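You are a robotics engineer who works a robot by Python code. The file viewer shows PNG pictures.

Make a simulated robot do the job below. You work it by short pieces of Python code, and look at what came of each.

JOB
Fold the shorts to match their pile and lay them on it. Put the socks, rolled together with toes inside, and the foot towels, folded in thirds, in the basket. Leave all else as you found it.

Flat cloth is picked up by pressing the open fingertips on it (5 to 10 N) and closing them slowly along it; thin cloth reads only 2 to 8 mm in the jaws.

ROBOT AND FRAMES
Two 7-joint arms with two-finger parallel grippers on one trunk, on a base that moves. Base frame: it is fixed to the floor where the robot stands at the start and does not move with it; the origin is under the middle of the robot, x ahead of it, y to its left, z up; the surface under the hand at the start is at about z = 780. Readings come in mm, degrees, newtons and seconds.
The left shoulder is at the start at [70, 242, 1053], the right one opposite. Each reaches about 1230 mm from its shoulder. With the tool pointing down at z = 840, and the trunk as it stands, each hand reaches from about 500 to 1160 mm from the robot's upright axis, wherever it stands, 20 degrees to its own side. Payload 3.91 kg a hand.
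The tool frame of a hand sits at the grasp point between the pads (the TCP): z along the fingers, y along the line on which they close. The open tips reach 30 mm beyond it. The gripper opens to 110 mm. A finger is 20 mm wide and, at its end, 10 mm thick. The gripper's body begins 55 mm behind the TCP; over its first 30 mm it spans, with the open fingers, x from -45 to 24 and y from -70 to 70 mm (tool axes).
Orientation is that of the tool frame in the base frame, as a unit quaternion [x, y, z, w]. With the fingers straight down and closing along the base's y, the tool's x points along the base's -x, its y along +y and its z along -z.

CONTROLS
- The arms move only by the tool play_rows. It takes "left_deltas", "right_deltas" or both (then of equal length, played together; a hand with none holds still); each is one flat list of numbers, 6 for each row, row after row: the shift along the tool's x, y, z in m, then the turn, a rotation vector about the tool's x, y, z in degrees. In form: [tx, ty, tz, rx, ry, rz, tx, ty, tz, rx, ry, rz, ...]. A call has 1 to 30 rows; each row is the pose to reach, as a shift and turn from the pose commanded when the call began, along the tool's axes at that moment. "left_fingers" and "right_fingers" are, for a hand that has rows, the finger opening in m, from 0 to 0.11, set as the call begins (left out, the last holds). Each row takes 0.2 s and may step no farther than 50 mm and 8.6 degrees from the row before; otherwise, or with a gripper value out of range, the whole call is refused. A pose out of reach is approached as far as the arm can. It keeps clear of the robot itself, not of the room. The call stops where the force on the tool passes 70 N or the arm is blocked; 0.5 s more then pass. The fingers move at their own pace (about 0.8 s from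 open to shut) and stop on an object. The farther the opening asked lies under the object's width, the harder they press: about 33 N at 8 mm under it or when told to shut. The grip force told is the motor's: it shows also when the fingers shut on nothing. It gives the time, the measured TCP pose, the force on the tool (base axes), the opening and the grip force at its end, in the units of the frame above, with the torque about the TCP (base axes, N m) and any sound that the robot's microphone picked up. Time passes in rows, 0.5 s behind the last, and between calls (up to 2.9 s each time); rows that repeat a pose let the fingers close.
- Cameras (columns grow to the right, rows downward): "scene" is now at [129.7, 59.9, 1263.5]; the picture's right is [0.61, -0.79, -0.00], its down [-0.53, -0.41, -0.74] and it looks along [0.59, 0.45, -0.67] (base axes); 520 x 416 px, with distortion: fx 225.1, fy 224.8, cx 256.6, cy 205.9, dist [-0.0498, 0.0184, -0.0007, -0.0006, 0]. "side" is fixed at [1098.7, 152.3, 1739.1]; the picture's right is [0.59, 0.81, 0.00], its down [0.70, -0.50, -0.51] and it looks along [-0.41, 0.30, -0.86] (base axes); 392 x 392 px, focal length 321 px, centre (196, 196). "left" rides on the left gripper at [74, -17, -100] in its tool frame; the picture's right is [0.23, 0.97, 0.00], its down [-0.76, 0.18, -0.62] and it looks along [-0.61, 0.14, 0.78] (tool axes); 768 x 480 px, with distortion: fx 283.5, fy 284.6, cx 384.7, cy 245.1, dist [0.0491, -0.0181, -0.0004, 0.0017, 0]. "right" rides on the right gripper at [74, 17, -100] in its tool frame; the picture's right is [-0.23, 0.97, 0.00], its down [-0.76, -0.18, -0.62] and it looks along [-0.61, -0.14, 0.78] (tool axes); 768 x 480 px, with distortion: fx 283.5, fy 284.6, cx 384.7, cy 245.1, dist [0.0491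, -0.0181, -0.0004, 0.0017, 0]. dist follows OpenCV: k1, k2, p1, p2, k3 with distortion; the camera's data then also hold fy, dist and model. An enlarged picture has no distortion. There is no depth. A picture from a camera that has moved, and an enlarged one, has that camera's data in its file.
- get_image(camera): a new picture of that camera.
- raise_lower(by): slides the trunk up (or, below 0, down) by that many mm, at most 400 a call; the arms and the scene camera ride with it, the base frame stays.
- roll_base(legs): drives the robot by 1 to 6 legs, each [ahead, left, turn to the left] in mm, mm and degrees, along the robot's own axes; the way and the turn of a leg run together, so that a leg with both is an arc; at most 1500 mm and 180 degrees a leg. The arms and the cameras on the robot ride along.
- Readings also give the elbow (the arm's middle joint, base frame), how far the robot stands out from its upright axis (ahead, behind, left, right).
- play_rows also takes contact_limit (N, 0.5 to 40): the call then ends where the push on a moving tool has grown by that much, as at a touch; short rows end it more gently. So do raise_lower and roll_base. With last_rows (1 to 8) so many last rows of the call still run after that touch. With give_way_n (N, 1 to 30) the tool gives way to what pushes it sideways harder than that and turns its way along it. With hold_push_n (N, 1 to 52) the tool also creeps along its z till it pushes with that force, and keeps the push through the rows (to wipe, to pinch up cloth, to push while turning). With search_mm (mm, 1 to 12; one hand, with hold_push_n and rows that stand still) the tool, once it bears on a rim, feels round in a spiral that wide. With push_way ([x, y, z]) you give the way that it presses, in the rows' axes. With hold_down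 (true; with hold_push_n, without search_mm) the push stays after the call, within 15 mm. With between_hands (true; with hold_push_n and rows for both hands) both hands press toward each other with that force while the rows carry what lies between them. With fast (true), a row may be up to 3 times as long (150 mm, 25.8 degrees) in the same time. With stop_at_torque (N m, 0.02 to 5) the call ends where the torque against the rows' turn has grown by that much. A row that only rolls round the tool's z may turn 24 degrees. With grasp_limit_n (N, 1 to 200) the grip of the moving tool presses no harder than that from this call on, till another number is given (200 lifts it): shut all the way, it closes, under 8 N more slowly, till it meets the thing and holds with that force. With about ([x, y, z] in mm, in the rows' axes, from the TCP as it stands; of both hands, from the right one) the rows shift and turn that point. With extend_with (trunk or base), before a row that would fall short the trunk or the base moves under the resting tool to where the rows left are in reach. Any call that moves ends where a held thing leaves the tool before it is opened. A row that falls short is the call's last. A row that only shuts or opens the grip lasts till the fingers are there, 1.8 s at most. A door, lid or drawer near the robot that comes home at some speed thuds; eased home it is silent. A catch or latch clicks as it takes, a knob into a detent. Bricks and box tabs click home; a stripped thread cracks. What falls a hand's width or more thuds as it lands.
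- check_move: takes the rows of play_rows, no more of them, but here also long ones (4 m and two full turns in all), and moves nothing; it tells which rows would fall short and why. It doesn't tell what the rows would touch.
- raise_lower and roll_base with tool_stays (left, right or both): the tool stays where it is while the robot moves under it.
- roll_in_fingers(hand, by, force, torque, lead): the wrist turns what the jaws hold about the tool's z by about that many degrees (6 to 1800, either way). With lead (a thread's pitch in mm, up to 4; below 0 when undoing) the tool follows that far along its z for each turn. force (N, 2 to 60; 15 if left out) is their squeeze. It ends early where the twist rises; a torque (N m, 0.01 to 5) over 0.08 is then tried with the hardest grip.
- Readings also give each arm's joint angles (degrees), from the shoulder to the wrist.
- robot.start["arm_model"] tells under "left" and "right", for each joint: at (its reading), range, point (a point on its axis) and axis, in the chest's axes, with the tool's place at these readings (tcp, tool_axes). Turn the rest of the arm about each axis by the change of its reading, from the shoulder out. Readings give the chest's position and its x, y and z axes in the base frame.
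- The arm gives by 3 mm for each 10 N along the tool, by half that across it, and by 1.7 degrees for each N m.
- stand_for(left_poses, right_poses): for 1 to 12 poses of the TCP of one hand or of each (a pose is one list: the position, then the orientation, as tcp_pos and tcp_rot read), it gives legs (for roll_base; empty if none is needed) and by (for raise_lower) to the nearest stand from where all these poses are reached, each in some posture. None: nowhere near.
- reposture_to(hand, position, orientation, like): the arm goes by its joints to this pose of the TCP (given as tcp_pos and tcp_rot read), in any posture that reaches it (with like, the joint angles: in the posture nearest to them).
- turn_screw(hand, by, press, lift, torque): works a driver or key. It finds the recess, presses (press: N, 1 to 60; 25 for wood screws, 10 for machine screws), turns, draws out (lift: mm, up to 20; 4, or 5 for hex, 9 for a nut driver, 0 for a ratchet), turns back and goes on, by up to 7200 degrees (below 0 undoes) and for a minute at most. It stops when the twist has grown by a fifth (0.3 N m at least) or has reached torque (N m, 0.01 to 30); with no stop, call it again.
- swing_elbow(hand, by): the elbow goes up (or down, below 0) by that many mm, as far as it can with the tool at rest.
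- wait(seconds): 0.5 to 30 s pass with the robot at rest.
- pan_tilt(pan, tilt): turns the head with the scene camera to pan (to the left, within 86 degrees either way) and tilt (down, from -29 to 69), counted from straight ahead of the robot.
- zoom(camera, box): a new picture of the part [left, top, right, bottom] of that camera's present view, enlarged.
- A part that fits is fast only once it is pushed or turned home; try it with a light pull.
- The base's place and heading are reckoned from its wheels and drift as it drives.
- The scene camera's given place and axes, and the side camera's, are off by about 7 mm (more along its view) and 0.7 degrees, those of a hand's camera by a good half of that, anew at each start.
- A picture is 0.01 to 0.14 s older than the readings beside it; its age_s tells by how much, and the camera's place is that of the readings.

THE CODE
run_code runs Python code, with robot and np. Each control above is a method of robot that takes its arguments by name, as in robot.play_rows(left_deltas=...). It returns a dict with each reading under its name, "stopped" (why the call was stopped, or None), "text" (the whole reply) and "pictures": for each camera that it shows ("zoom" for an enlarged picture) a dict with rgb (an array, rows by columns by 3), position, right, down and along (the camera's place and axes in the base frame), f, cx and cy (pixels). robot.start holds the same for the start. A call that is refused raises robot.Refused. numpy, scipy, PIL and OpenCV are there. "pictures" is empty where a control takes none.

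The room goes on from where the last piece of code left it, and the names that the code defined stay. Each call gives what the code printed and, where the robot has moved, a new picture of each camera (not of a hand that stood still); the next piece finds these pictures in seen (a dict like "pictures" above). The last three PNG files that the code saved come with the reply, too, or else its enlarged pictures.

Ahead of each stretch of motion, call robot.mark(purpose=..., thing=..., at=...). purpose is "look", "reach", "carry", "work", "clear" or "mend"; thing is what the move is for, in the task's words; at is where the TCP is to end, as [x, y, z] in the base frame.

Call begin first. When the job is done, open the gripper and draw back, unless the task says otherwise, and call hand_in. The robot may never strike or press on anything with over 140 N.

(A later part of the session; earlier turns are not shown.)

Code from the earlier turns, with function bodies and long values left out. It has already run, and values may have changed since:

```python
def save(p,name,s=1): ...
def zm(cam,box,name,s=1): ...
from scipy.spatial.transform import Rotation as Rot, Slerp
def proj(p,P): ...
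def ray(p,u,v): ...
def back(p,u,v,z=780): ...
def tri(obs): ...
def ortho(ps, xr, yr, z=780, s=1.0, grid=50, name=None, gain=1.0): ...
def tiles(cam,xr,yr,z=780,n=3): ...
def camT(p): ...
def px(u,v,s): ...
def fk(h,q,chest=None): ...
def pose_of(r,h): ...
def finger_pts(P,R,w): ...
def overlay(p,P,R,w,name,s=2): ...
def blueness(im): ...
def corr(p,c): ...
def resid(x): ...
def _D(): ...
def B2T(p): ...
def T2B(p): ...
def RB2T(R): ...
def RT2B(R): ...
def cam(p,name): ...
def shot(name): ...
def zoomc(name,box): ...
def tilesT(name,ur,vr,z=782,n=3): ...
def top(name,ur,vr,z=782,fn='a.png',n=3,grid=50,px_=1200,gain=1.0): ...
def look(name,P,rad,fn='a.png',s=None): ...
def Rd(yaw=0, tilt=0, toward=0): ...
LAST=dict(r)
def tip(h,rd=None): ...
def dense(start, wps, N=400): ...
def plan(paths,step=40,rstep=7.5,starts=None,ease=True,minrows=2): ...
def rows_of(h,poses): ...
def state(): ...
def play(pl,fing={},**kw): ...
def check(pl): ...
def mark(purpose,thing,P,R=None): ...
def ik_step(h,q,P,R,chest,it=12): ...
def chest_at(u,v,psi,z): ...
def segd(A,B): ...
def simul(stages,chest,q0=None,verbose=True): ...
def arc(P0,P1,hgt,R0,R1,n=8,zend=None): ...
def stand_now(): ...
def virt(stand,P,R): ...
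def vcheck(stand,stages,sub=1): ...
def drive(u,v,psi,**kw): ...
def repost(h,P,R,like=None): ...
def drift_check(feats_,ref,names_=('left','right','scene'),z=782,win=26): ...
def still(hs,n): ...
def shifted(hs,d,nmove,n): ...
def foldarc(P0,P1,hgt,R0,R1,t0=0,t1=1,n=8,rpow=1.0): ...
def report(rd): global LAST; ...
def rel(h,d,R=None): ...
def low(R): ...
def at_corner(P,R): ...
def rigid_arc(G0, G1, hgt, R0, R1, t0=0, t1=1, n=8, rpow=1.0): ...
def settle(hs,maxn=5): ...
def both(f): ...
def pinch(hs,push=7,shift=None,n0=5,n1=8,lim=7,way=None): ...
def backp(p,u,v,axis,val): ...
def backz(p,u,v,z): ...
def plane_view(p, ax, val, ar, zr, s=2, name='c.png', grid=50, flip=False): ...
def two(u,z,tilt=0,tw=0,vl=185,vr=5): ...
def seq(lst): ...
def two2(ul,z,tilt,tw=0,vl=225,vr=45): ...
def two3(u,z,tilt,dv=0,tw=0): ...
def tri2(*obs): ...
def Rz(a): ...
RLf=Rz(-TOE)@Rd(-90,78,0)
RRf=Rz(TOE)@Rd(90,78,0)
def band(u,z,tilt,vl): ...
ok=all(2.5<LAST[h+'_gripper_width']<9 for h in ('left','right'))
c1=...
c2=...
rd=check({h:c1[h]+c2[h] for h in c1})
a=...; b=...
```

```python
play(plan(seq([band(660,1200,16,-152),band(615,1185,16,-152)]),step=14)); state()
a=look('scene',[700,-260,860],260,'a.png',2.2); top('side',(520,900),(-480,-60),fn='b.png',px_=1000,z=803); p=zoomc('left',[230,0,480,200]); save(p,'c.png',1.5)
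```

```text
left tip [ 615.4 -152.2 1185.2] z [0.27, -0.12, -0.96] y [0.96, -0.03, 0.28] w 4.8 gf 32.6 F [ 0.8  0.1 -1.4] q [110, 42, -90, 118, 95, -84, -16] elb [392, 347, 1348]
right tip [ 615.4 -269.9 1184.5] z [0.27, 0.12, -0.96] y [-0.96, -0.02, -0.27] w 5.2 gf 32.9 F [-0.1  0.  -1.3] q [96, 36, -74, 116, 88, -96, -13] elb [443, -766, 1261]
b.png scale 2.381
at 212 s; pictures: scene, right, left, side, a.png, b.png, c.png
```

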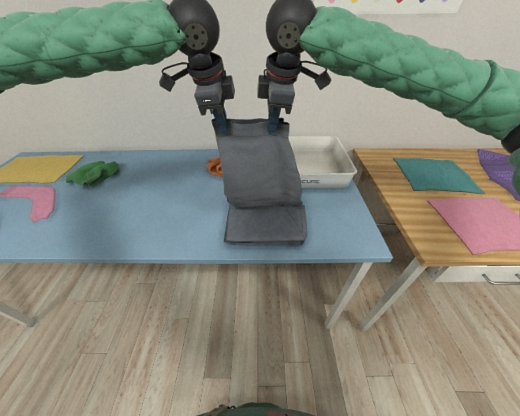

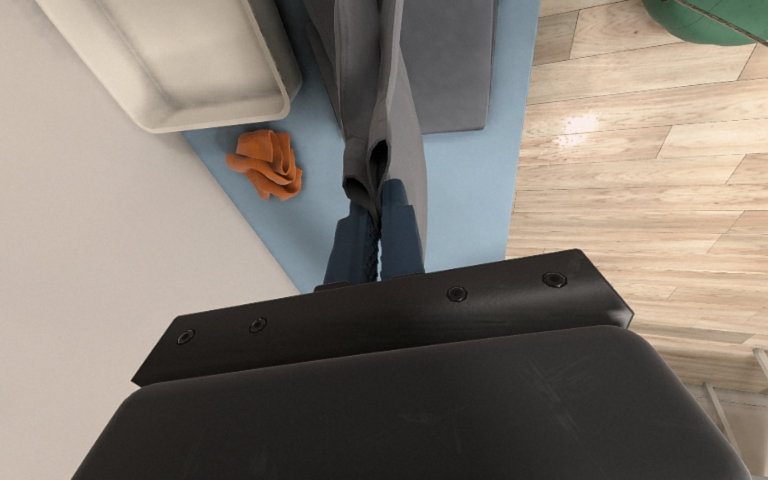

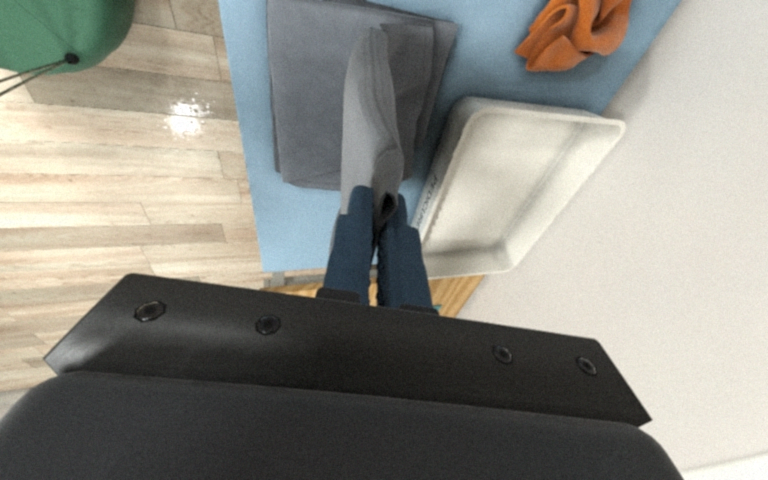

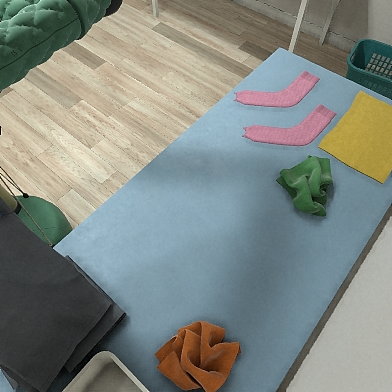

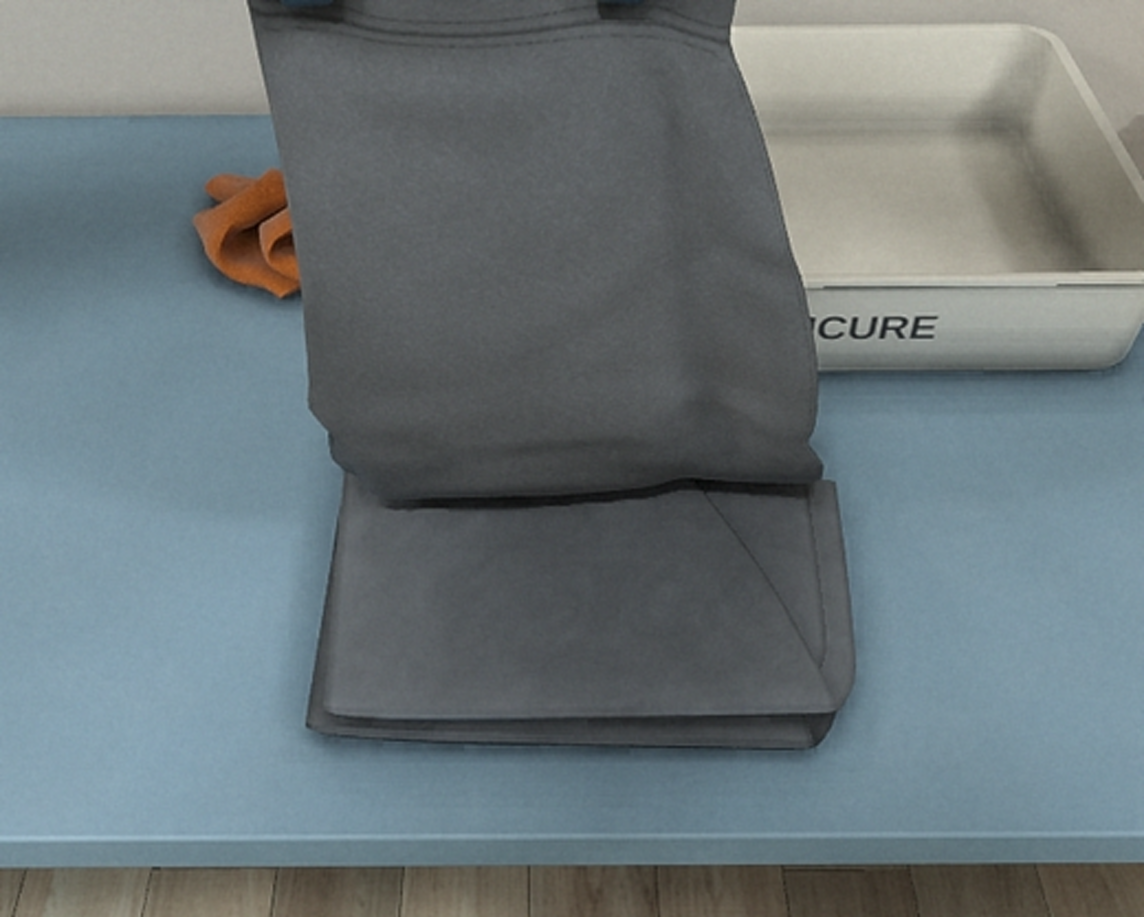

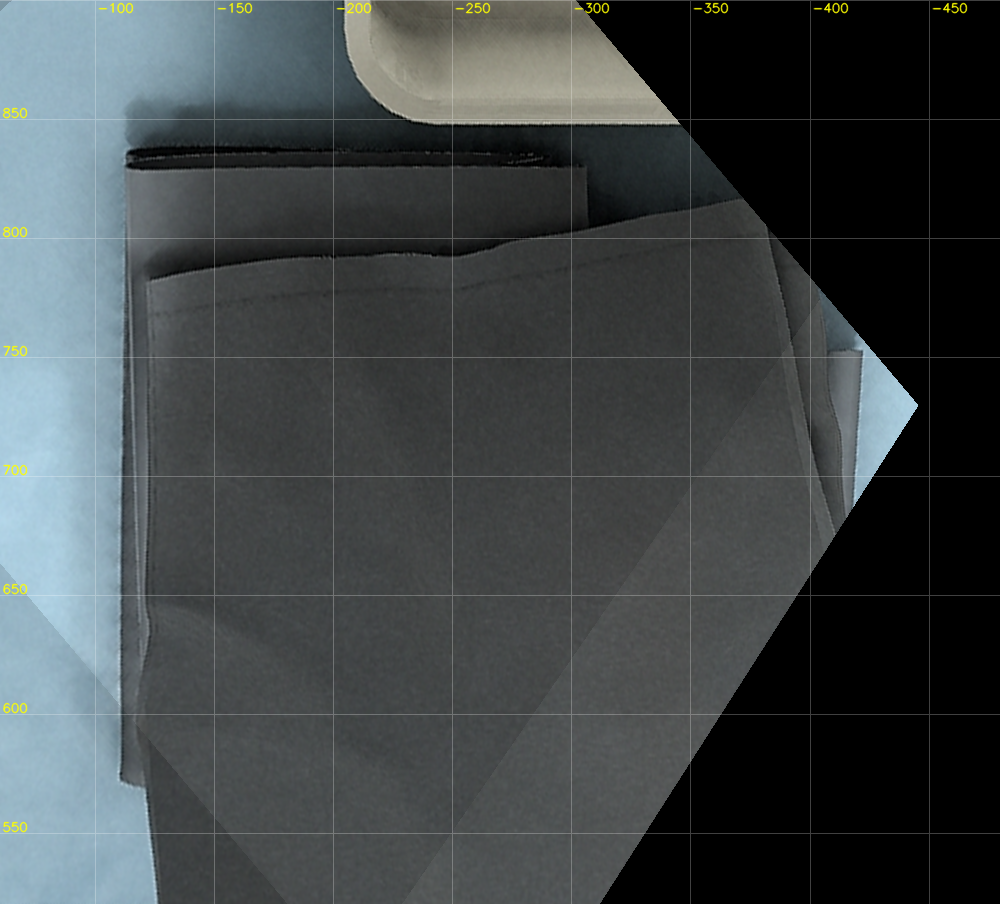

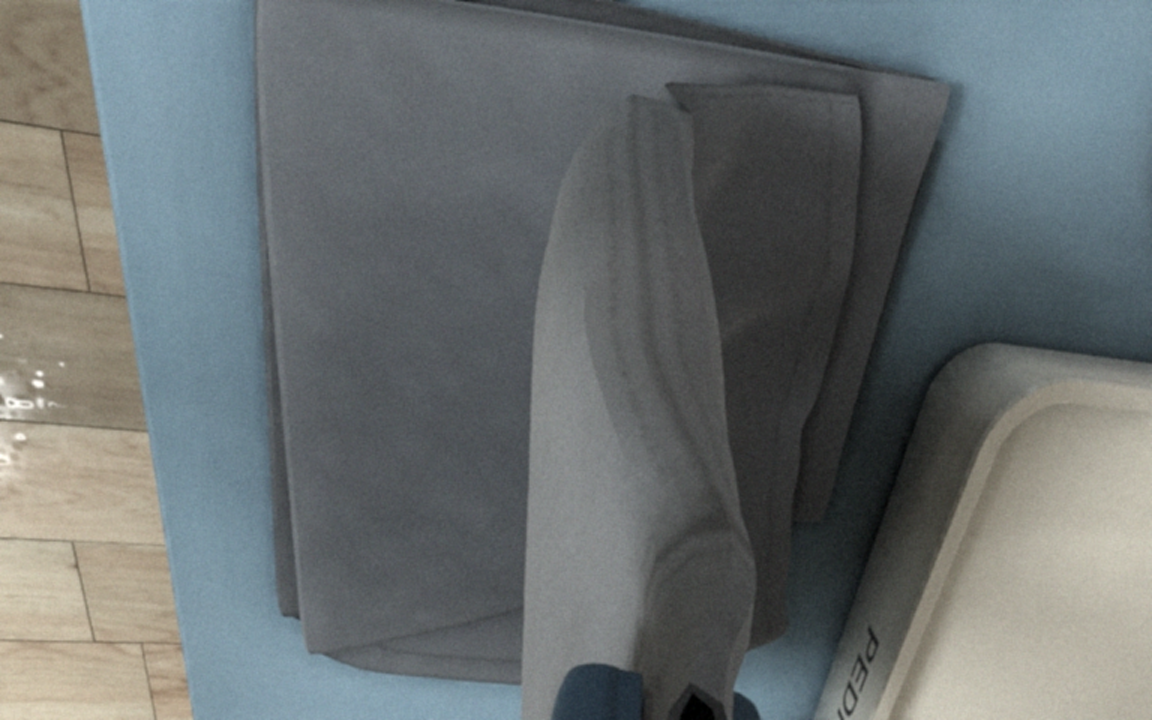

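```python
def band(u,z,tilt,vl,yaw=0):
    Q=Rz(yaw)@Rot.from_rotvec([0,np.radians(78-tilt),0]).as_matrix(); C=np.array([u,vl-59,z],float); d=Rz(yaw)@[0,59,0]
    return {'left':(C+d,Q@RLf),'right':(C-d,Q@RRf)}
play(plan(seq([band(578,1186,14,-178,-6),band(570,1160,12,-172,-5)]),step=12)); state()
a=look('scene',[700,-260,860],260,'a.png',2.2); top('side',(520,900),(-480,-60),fn='b.png',px_=1000,z=803); p=zoomc('left',[230,0,480,200]); save(p,'c.png',1.5)
```

```text
left tip [ 575.2 -172.8 1159.2] z [0.2, -0.14, -0.97] y [0.97, -0.11, 0.21] w 4.8 gf 32.5 F [ 0.3 -0.4 -1. ] q [108, 42, -90, 121, 98, -84, -17] elb [400, 342, 1337]
right tip [ 564.8 -290.3 1160.1] z [0.22, 0.1, -0.97] y [-0.98, 0.06, -0.21] w 5.2 gf 32.8 F [-0.3 -0.3 -1.4] q [95, 39, -74, 122, 91, -97, -4] elb [427, -790, 1251]
b.png scale 2.381
at 215 s; pictures: scene, right, left, side, a.png, b.png, c.png
```

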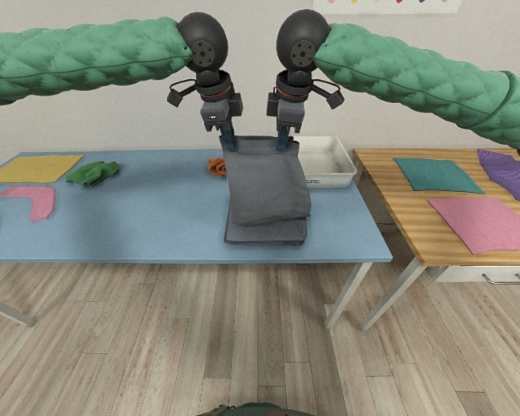

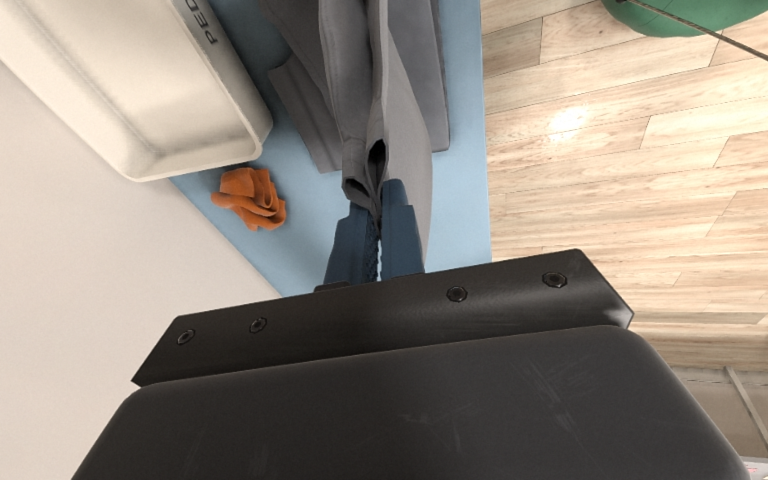

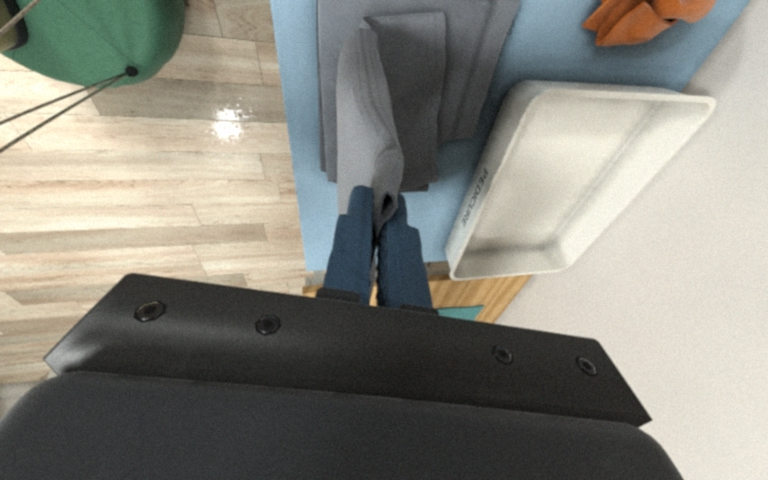

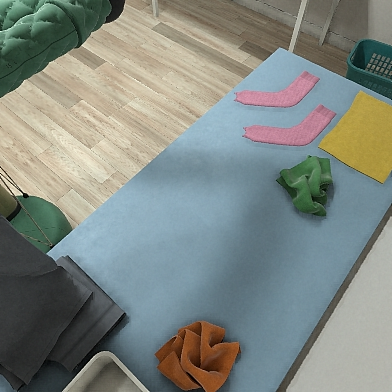

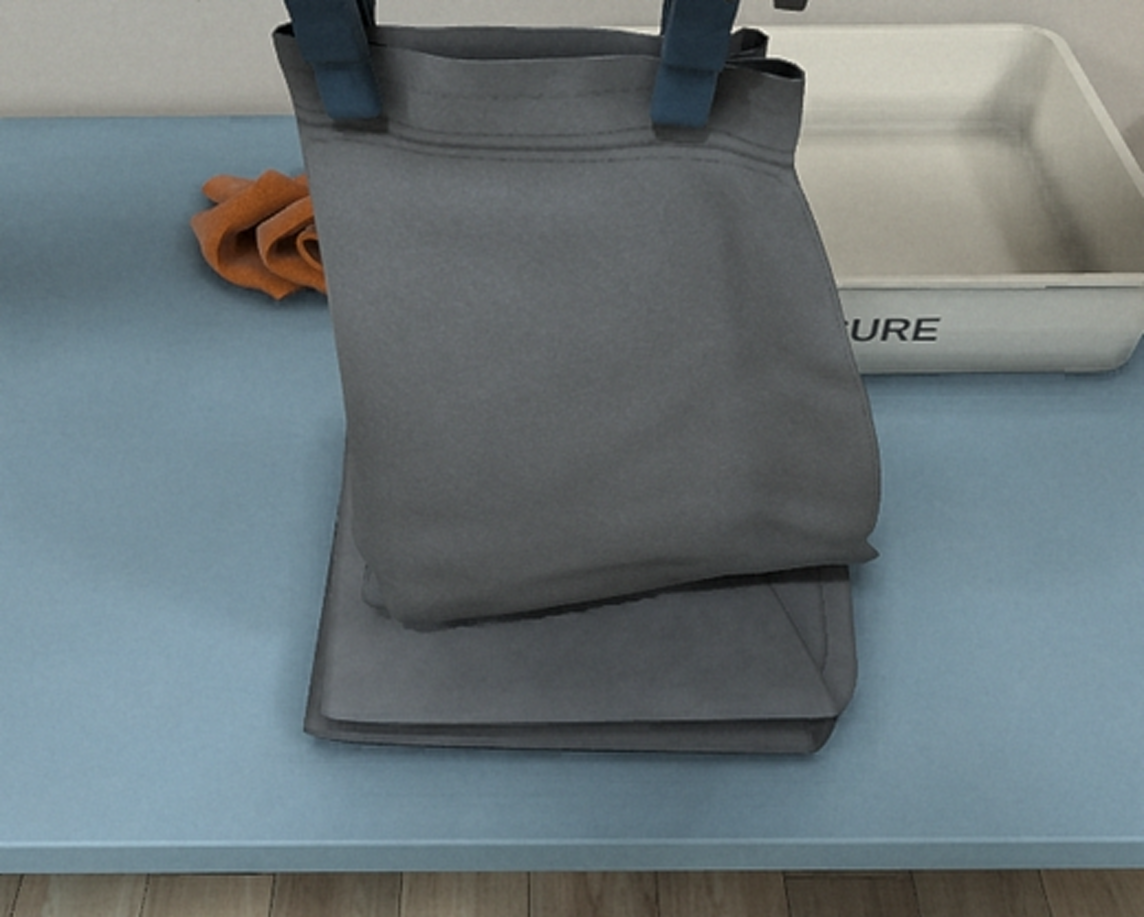

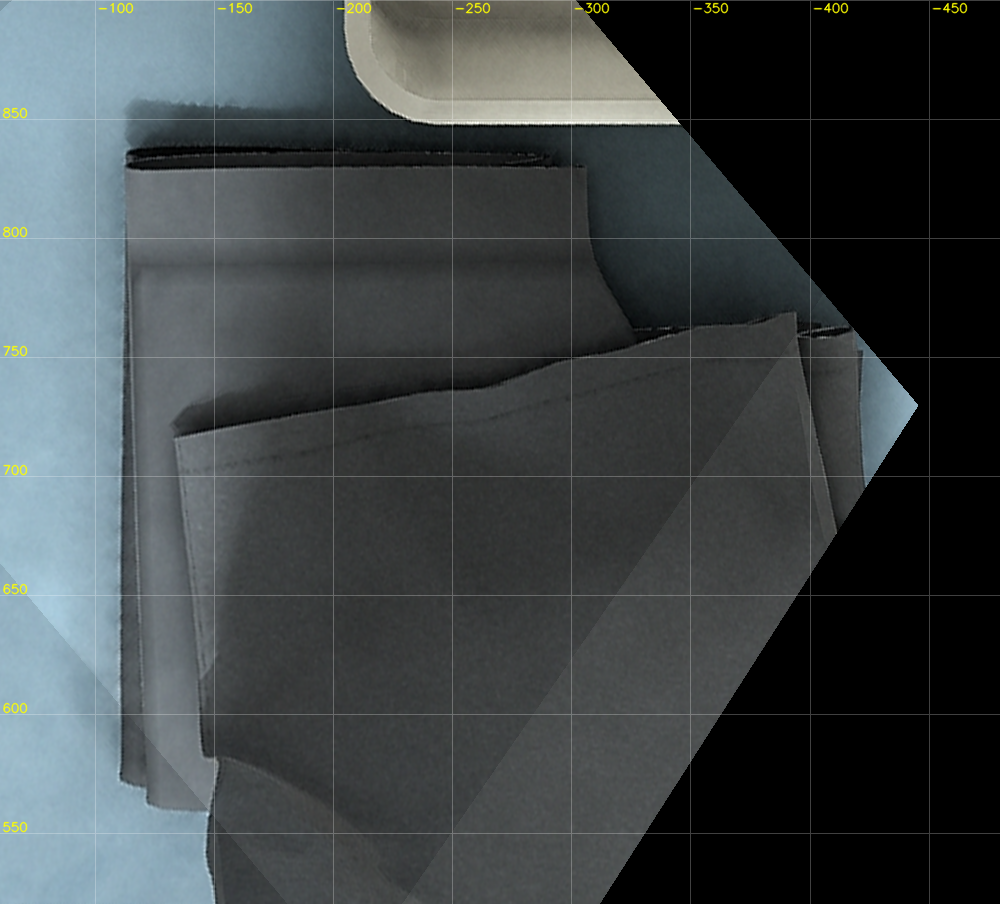

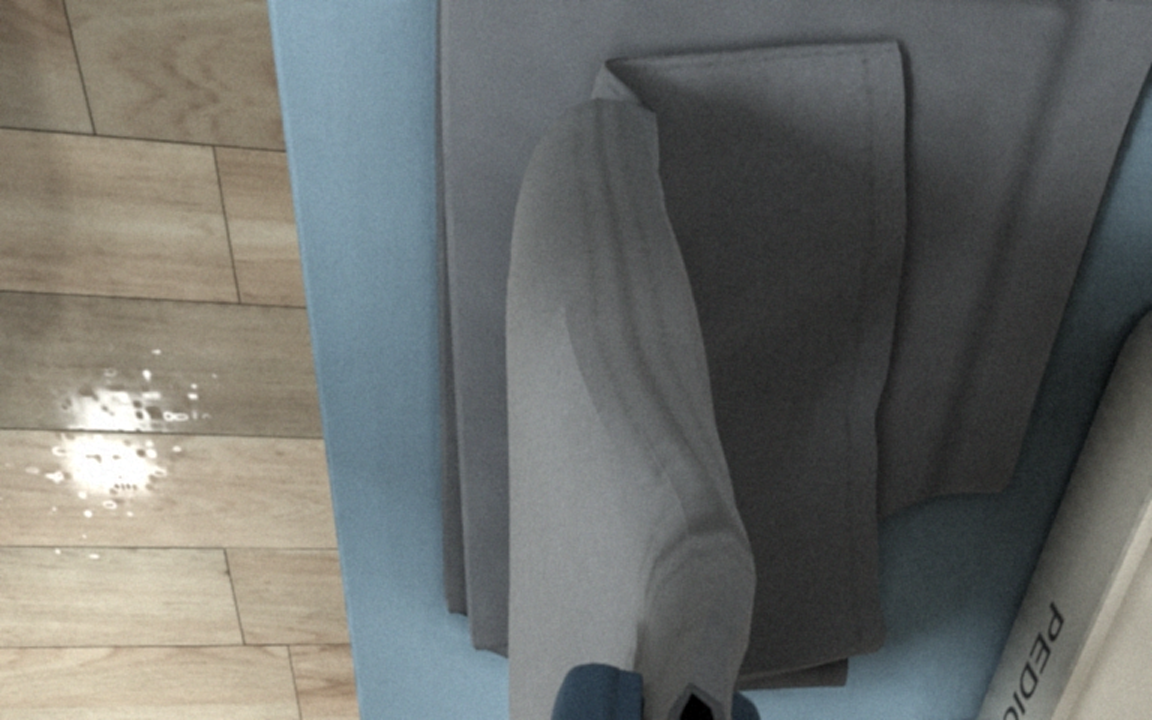

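```python
mark('mend','shorts',[600,-115,1184],band(0,0,16,0)['left'][1])
play(plan(seq([band(650,1225,12,-172,-2),band(765,1275,10,-170),band(818,1280,10,-168)]),step=26))
play(plan(seq([band(818,1258,12,-168),band(768,1227,14,-156),band(668,1192,16,-130),band(620,1186,16,-118)]),step=18)); state()
a=look('scene',[700,-260,860],260,'a.png',2.2); top('side',(520,900),(-480,-60),fn='b.png',px_=1000,z=803);
```

```text
left tip [ 618.9 -118.2 1187.4] z [0.27, -0.12, -0.96] y [0.96, -0.02, 0.27] w 4.8 gf 32.7 F [ 0.7  0.  -0.9] q [110, 46, -90, 118, 96, -84, -19] elb [371, 372, 1342]
right tip [ 619.8 -236.1 1186.7] z [0.27, 0.11, -0.96] y [-0.96, -0.03, -0.28] w 5.2 gf 32.3 F [-0.2 -0.3 -1.4] q [97, 33, -75, 114, 88, -96, -11] elb [459, -737, 1269]
b.png scale 2.381
at 223 s; pictures: scene, right, left, side, a.png, b.png
```

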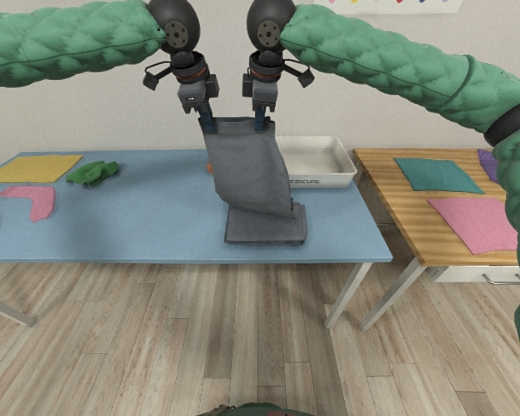

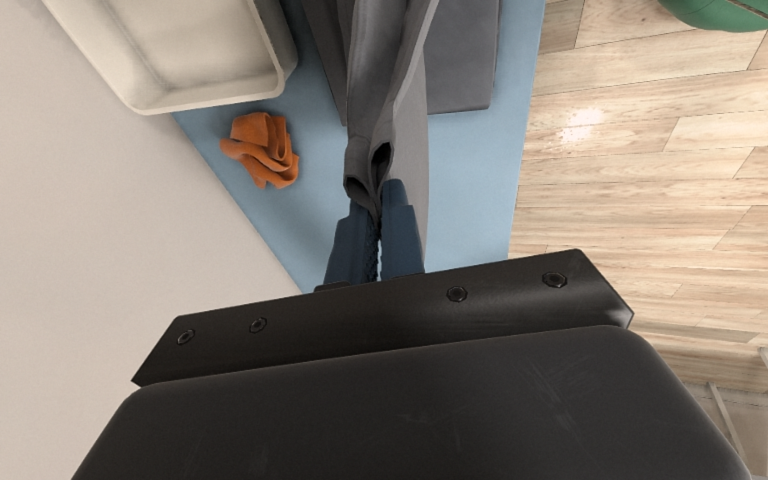

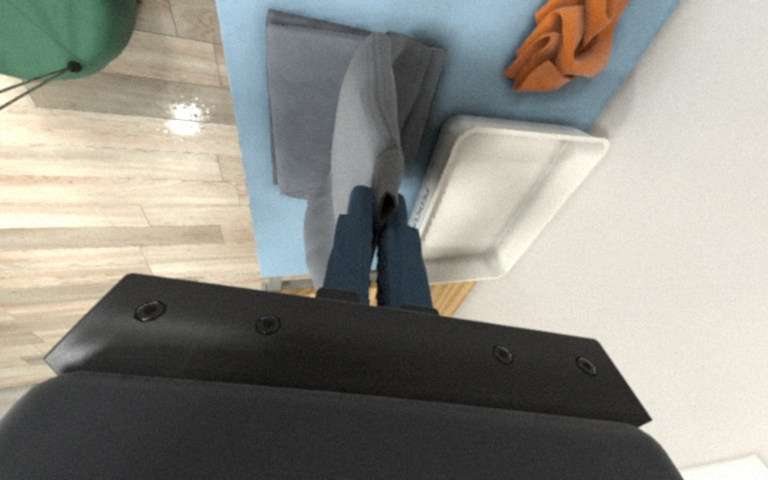

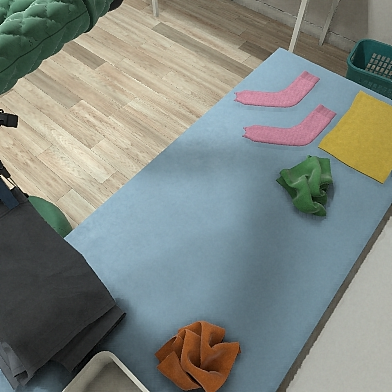

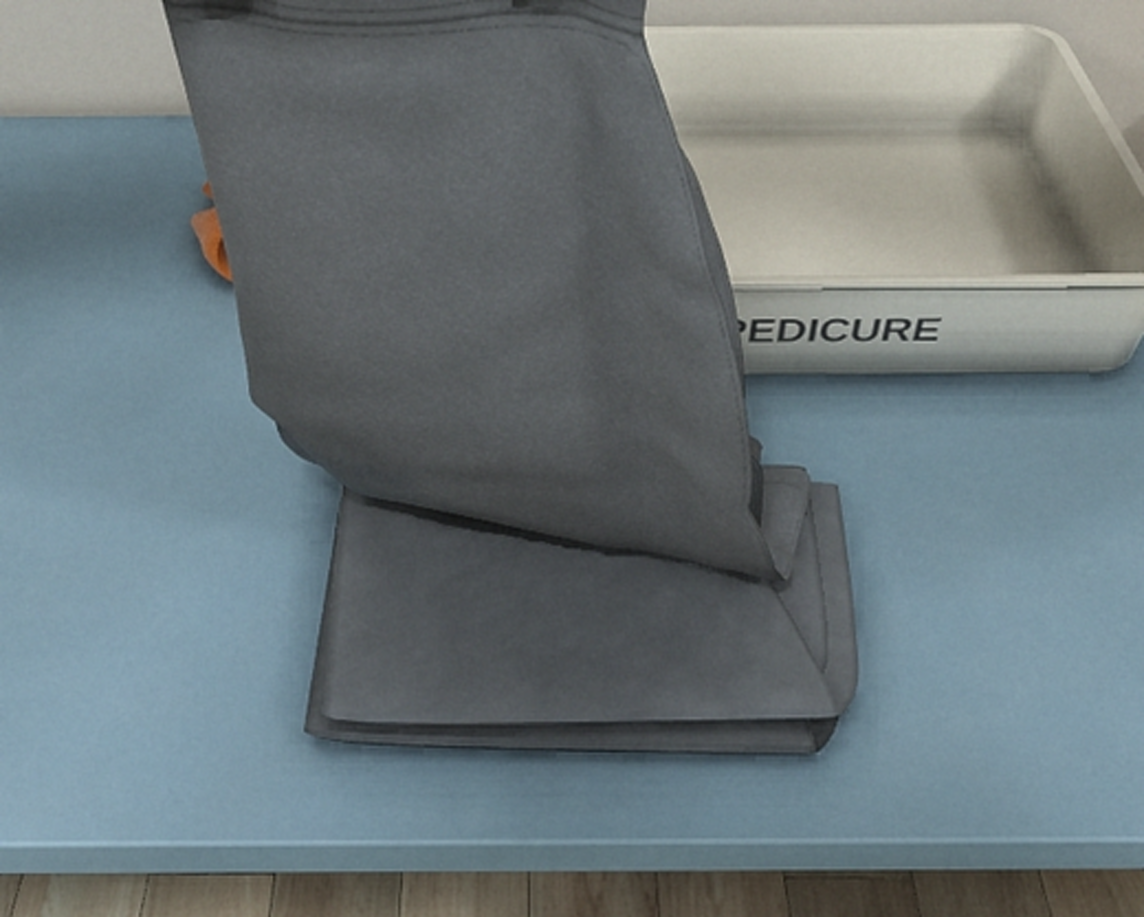

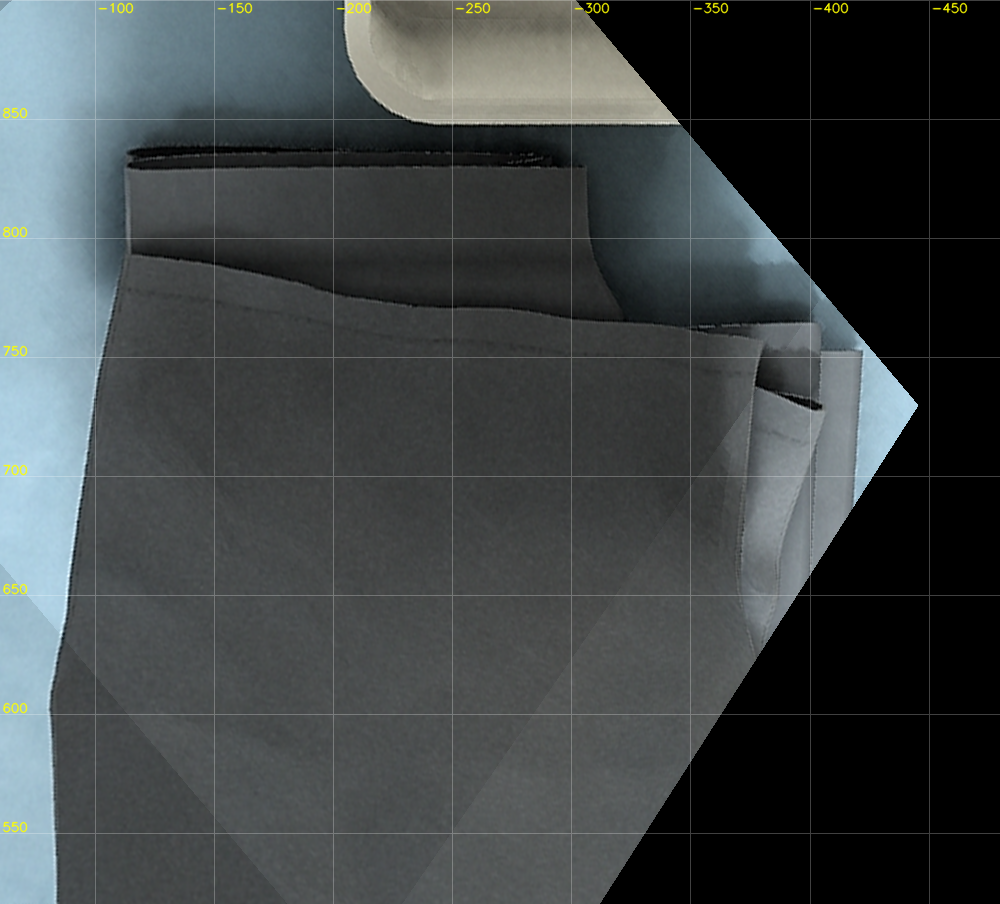

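```python
state()
top('side',(480,900),(-480,-40),z=800,fn='a.png')
top('scene',(480,900),(-480,-40),z=800,fn='b.png')
p=shot('scene'); save(p['rgb'],'c.png') if True else None
```

```text
left tip [ 618.9 -118.2 1187.4] z [0.27, -0.12, -0.96] y [0.96, -0.02, 0.27] w 4.8 gf 32.7 F [ 0.7  0.  -0.9] q [110, 46, -90, 118, 96, -84, -19] elb [371, 372, 1342]
right tip [ 619.8 -236.1 1186.7] z [0.27, 0.11, -0.96] y [-0.96, -0.03, -0.28] w 5.2 gf 32.3 F [-0.2 -0.3 -1.4] q [97, 33, -75, 114, 88, -96, -11] elb [459, -737, 1269]
a.png scale 2.381
b.png scale 2.381
at 223 s; pictures: a.png, b.png, c.png
```

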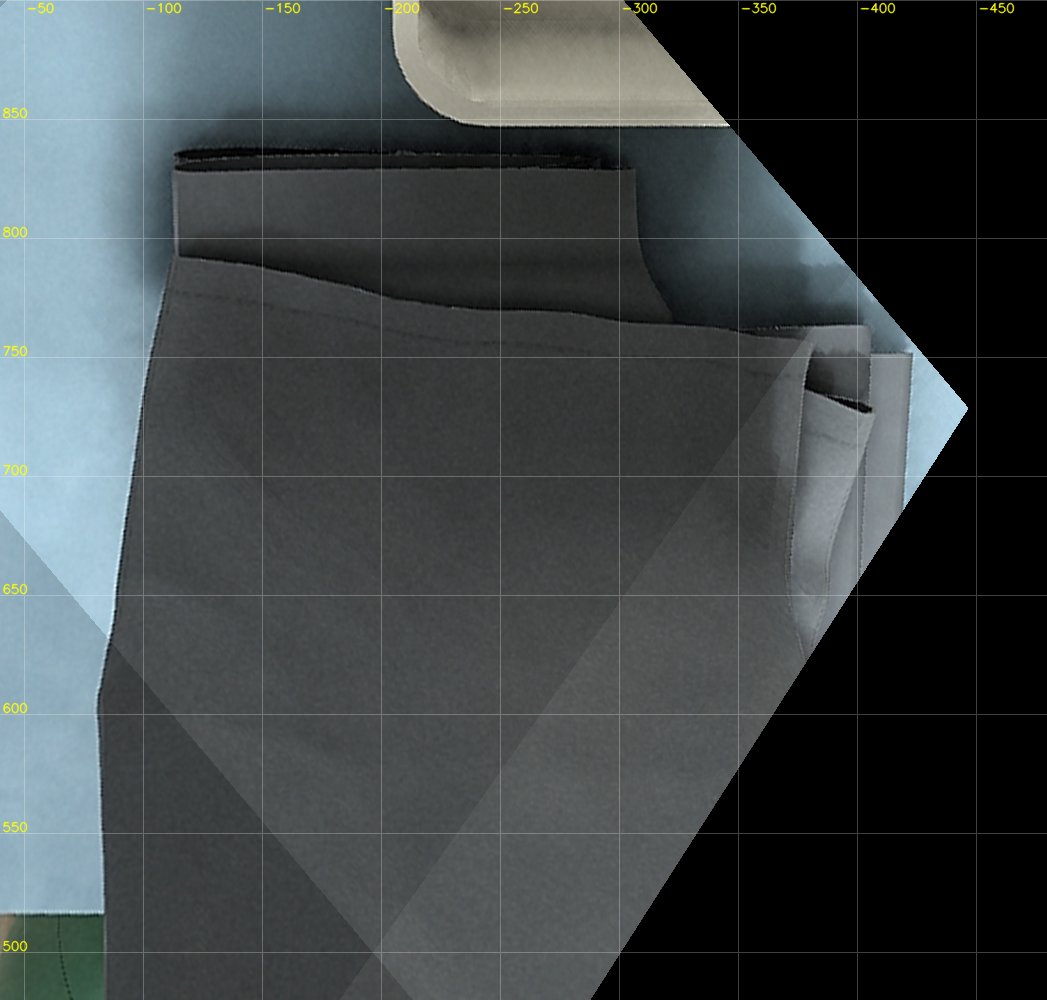

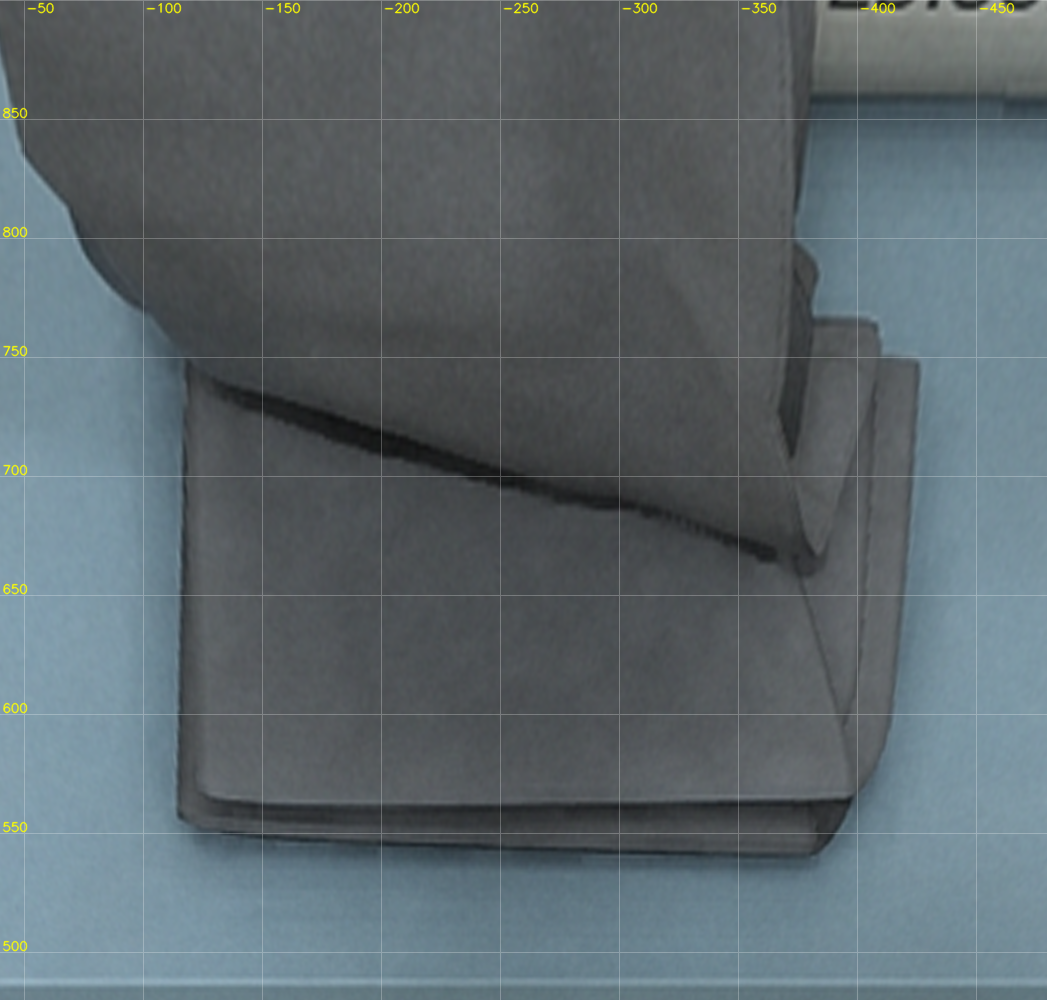

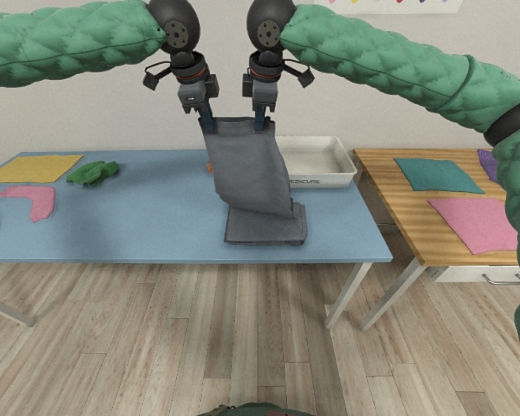

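```python
tg=band(598,1186,16,-153)
mark('carry','shorts',*tg['left'])
rd=play(plan(seq([tg]),step=20))
top('side',(480,900),(-480,-40),z=800,fn='a.png')
top('scene',(480,900),(-480,-40),z=800,fn='b.png')
```

```text
a.png scale 2.381
b.png scale 2.381
at 225 s; pictures: scene, right, left, side, a.png, b.png
```

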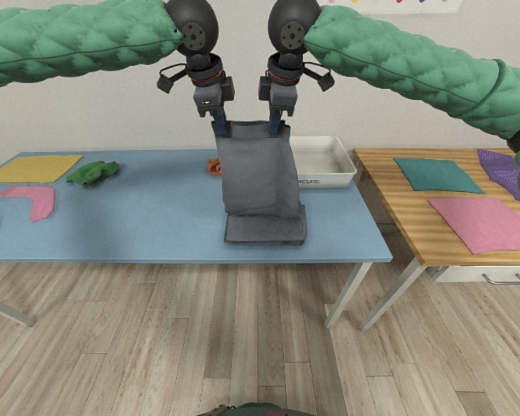

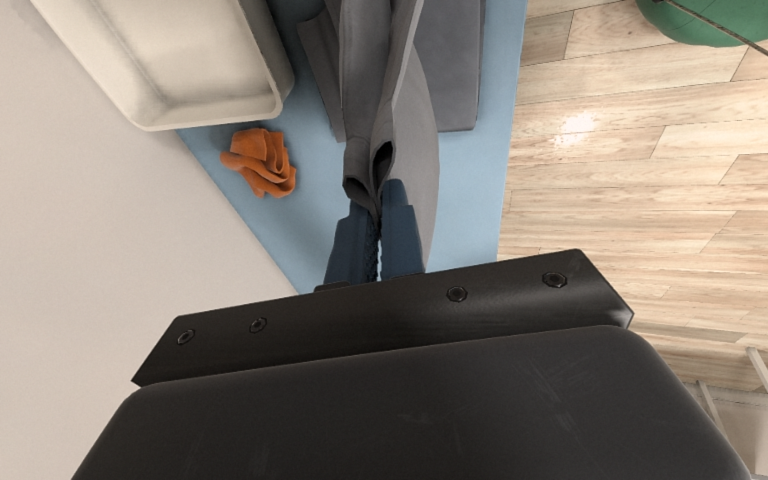

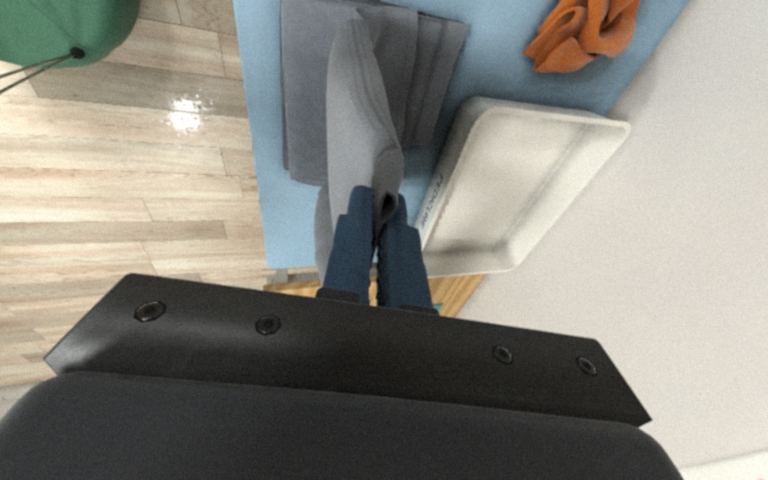

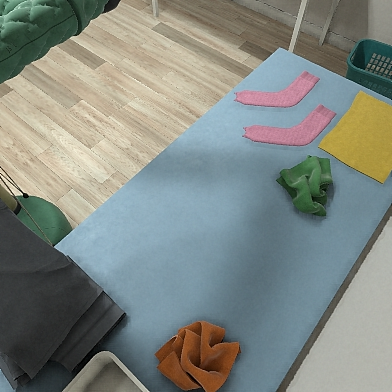

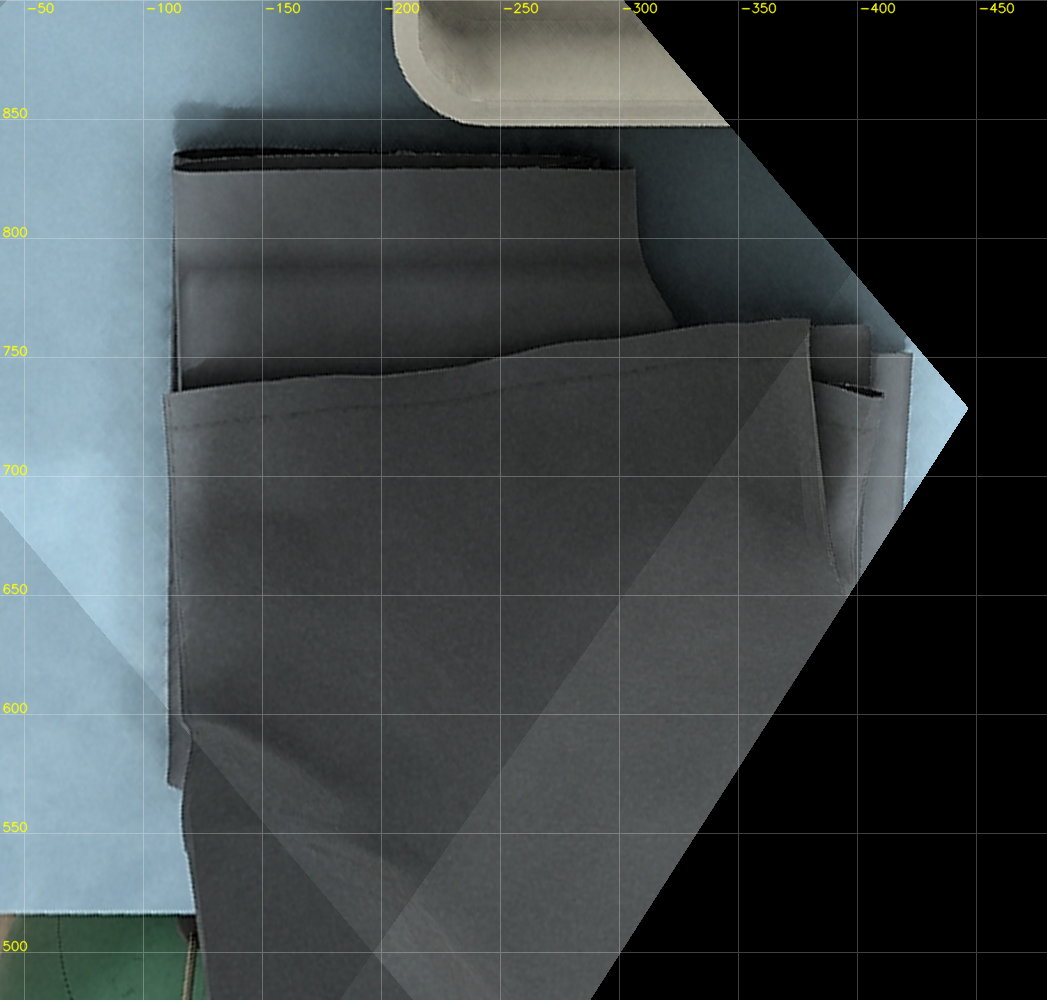

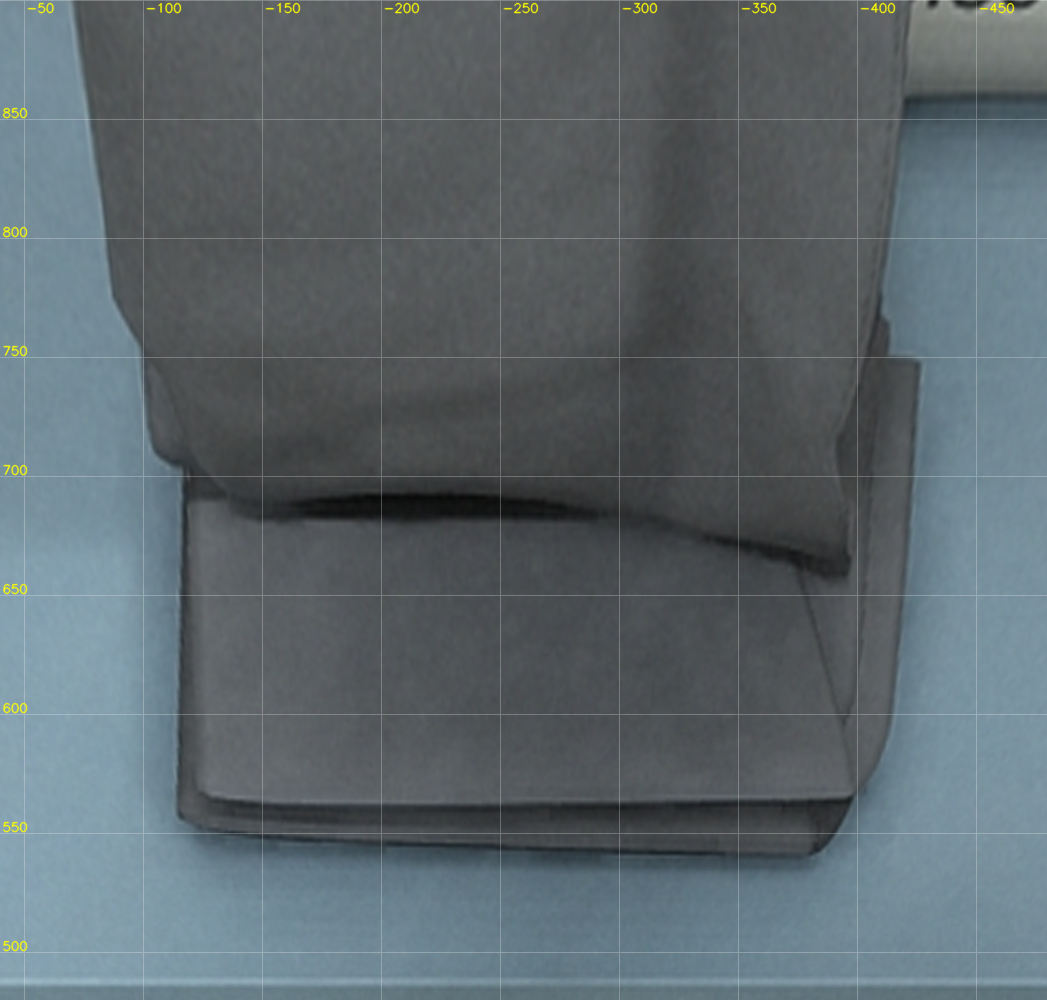

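```python
c2=seq([band(596,1135,12,-148),band(574,1062,5,-144),band(618,1018,-8,-142),band(700,950,-18,-141),band(768,872,-24,-140),band(798,828,-25,-140)])
pl=plan(c2,step=30)
print(len(pl['left']), check(pl)['text'][:300])
mark('carry','shorts',*c2['left'][-1])
rd=play(pl)
state()
top('side',(480,900),(-480,-40),z=805,fn='a.png')
top('scene',(480,900),(-480,-40),z=805,fn='b.png')
```

```text
check: every row is in reach
17 every row is in reach
left tip [ 798.5 -138.7  829. ] z [-0.42, -0.11, -0.9] y [0.91, -0.03, -0.42] w 5.0 gf 33.1 F [-2.4  0.7  0.9] q [85, 24, -100, 67, 111, -91, -49] elb [499, 193, 1150]
right tip [ 799.6 -256.6  828.5] z [-0.42, 0.12, -0.9] y [-0.91, -0.03, 0.42] w 5.4 gf 33.5 F [-0.6 -0.1  0.6] q [76, 18, -84, 64, 100, -98, -45] elb [502, -609, 1084]
a.png scale 2.381
b.png scale 2.381
at 230 s; pictures: scene, right, left, side, a.png, b.png
```

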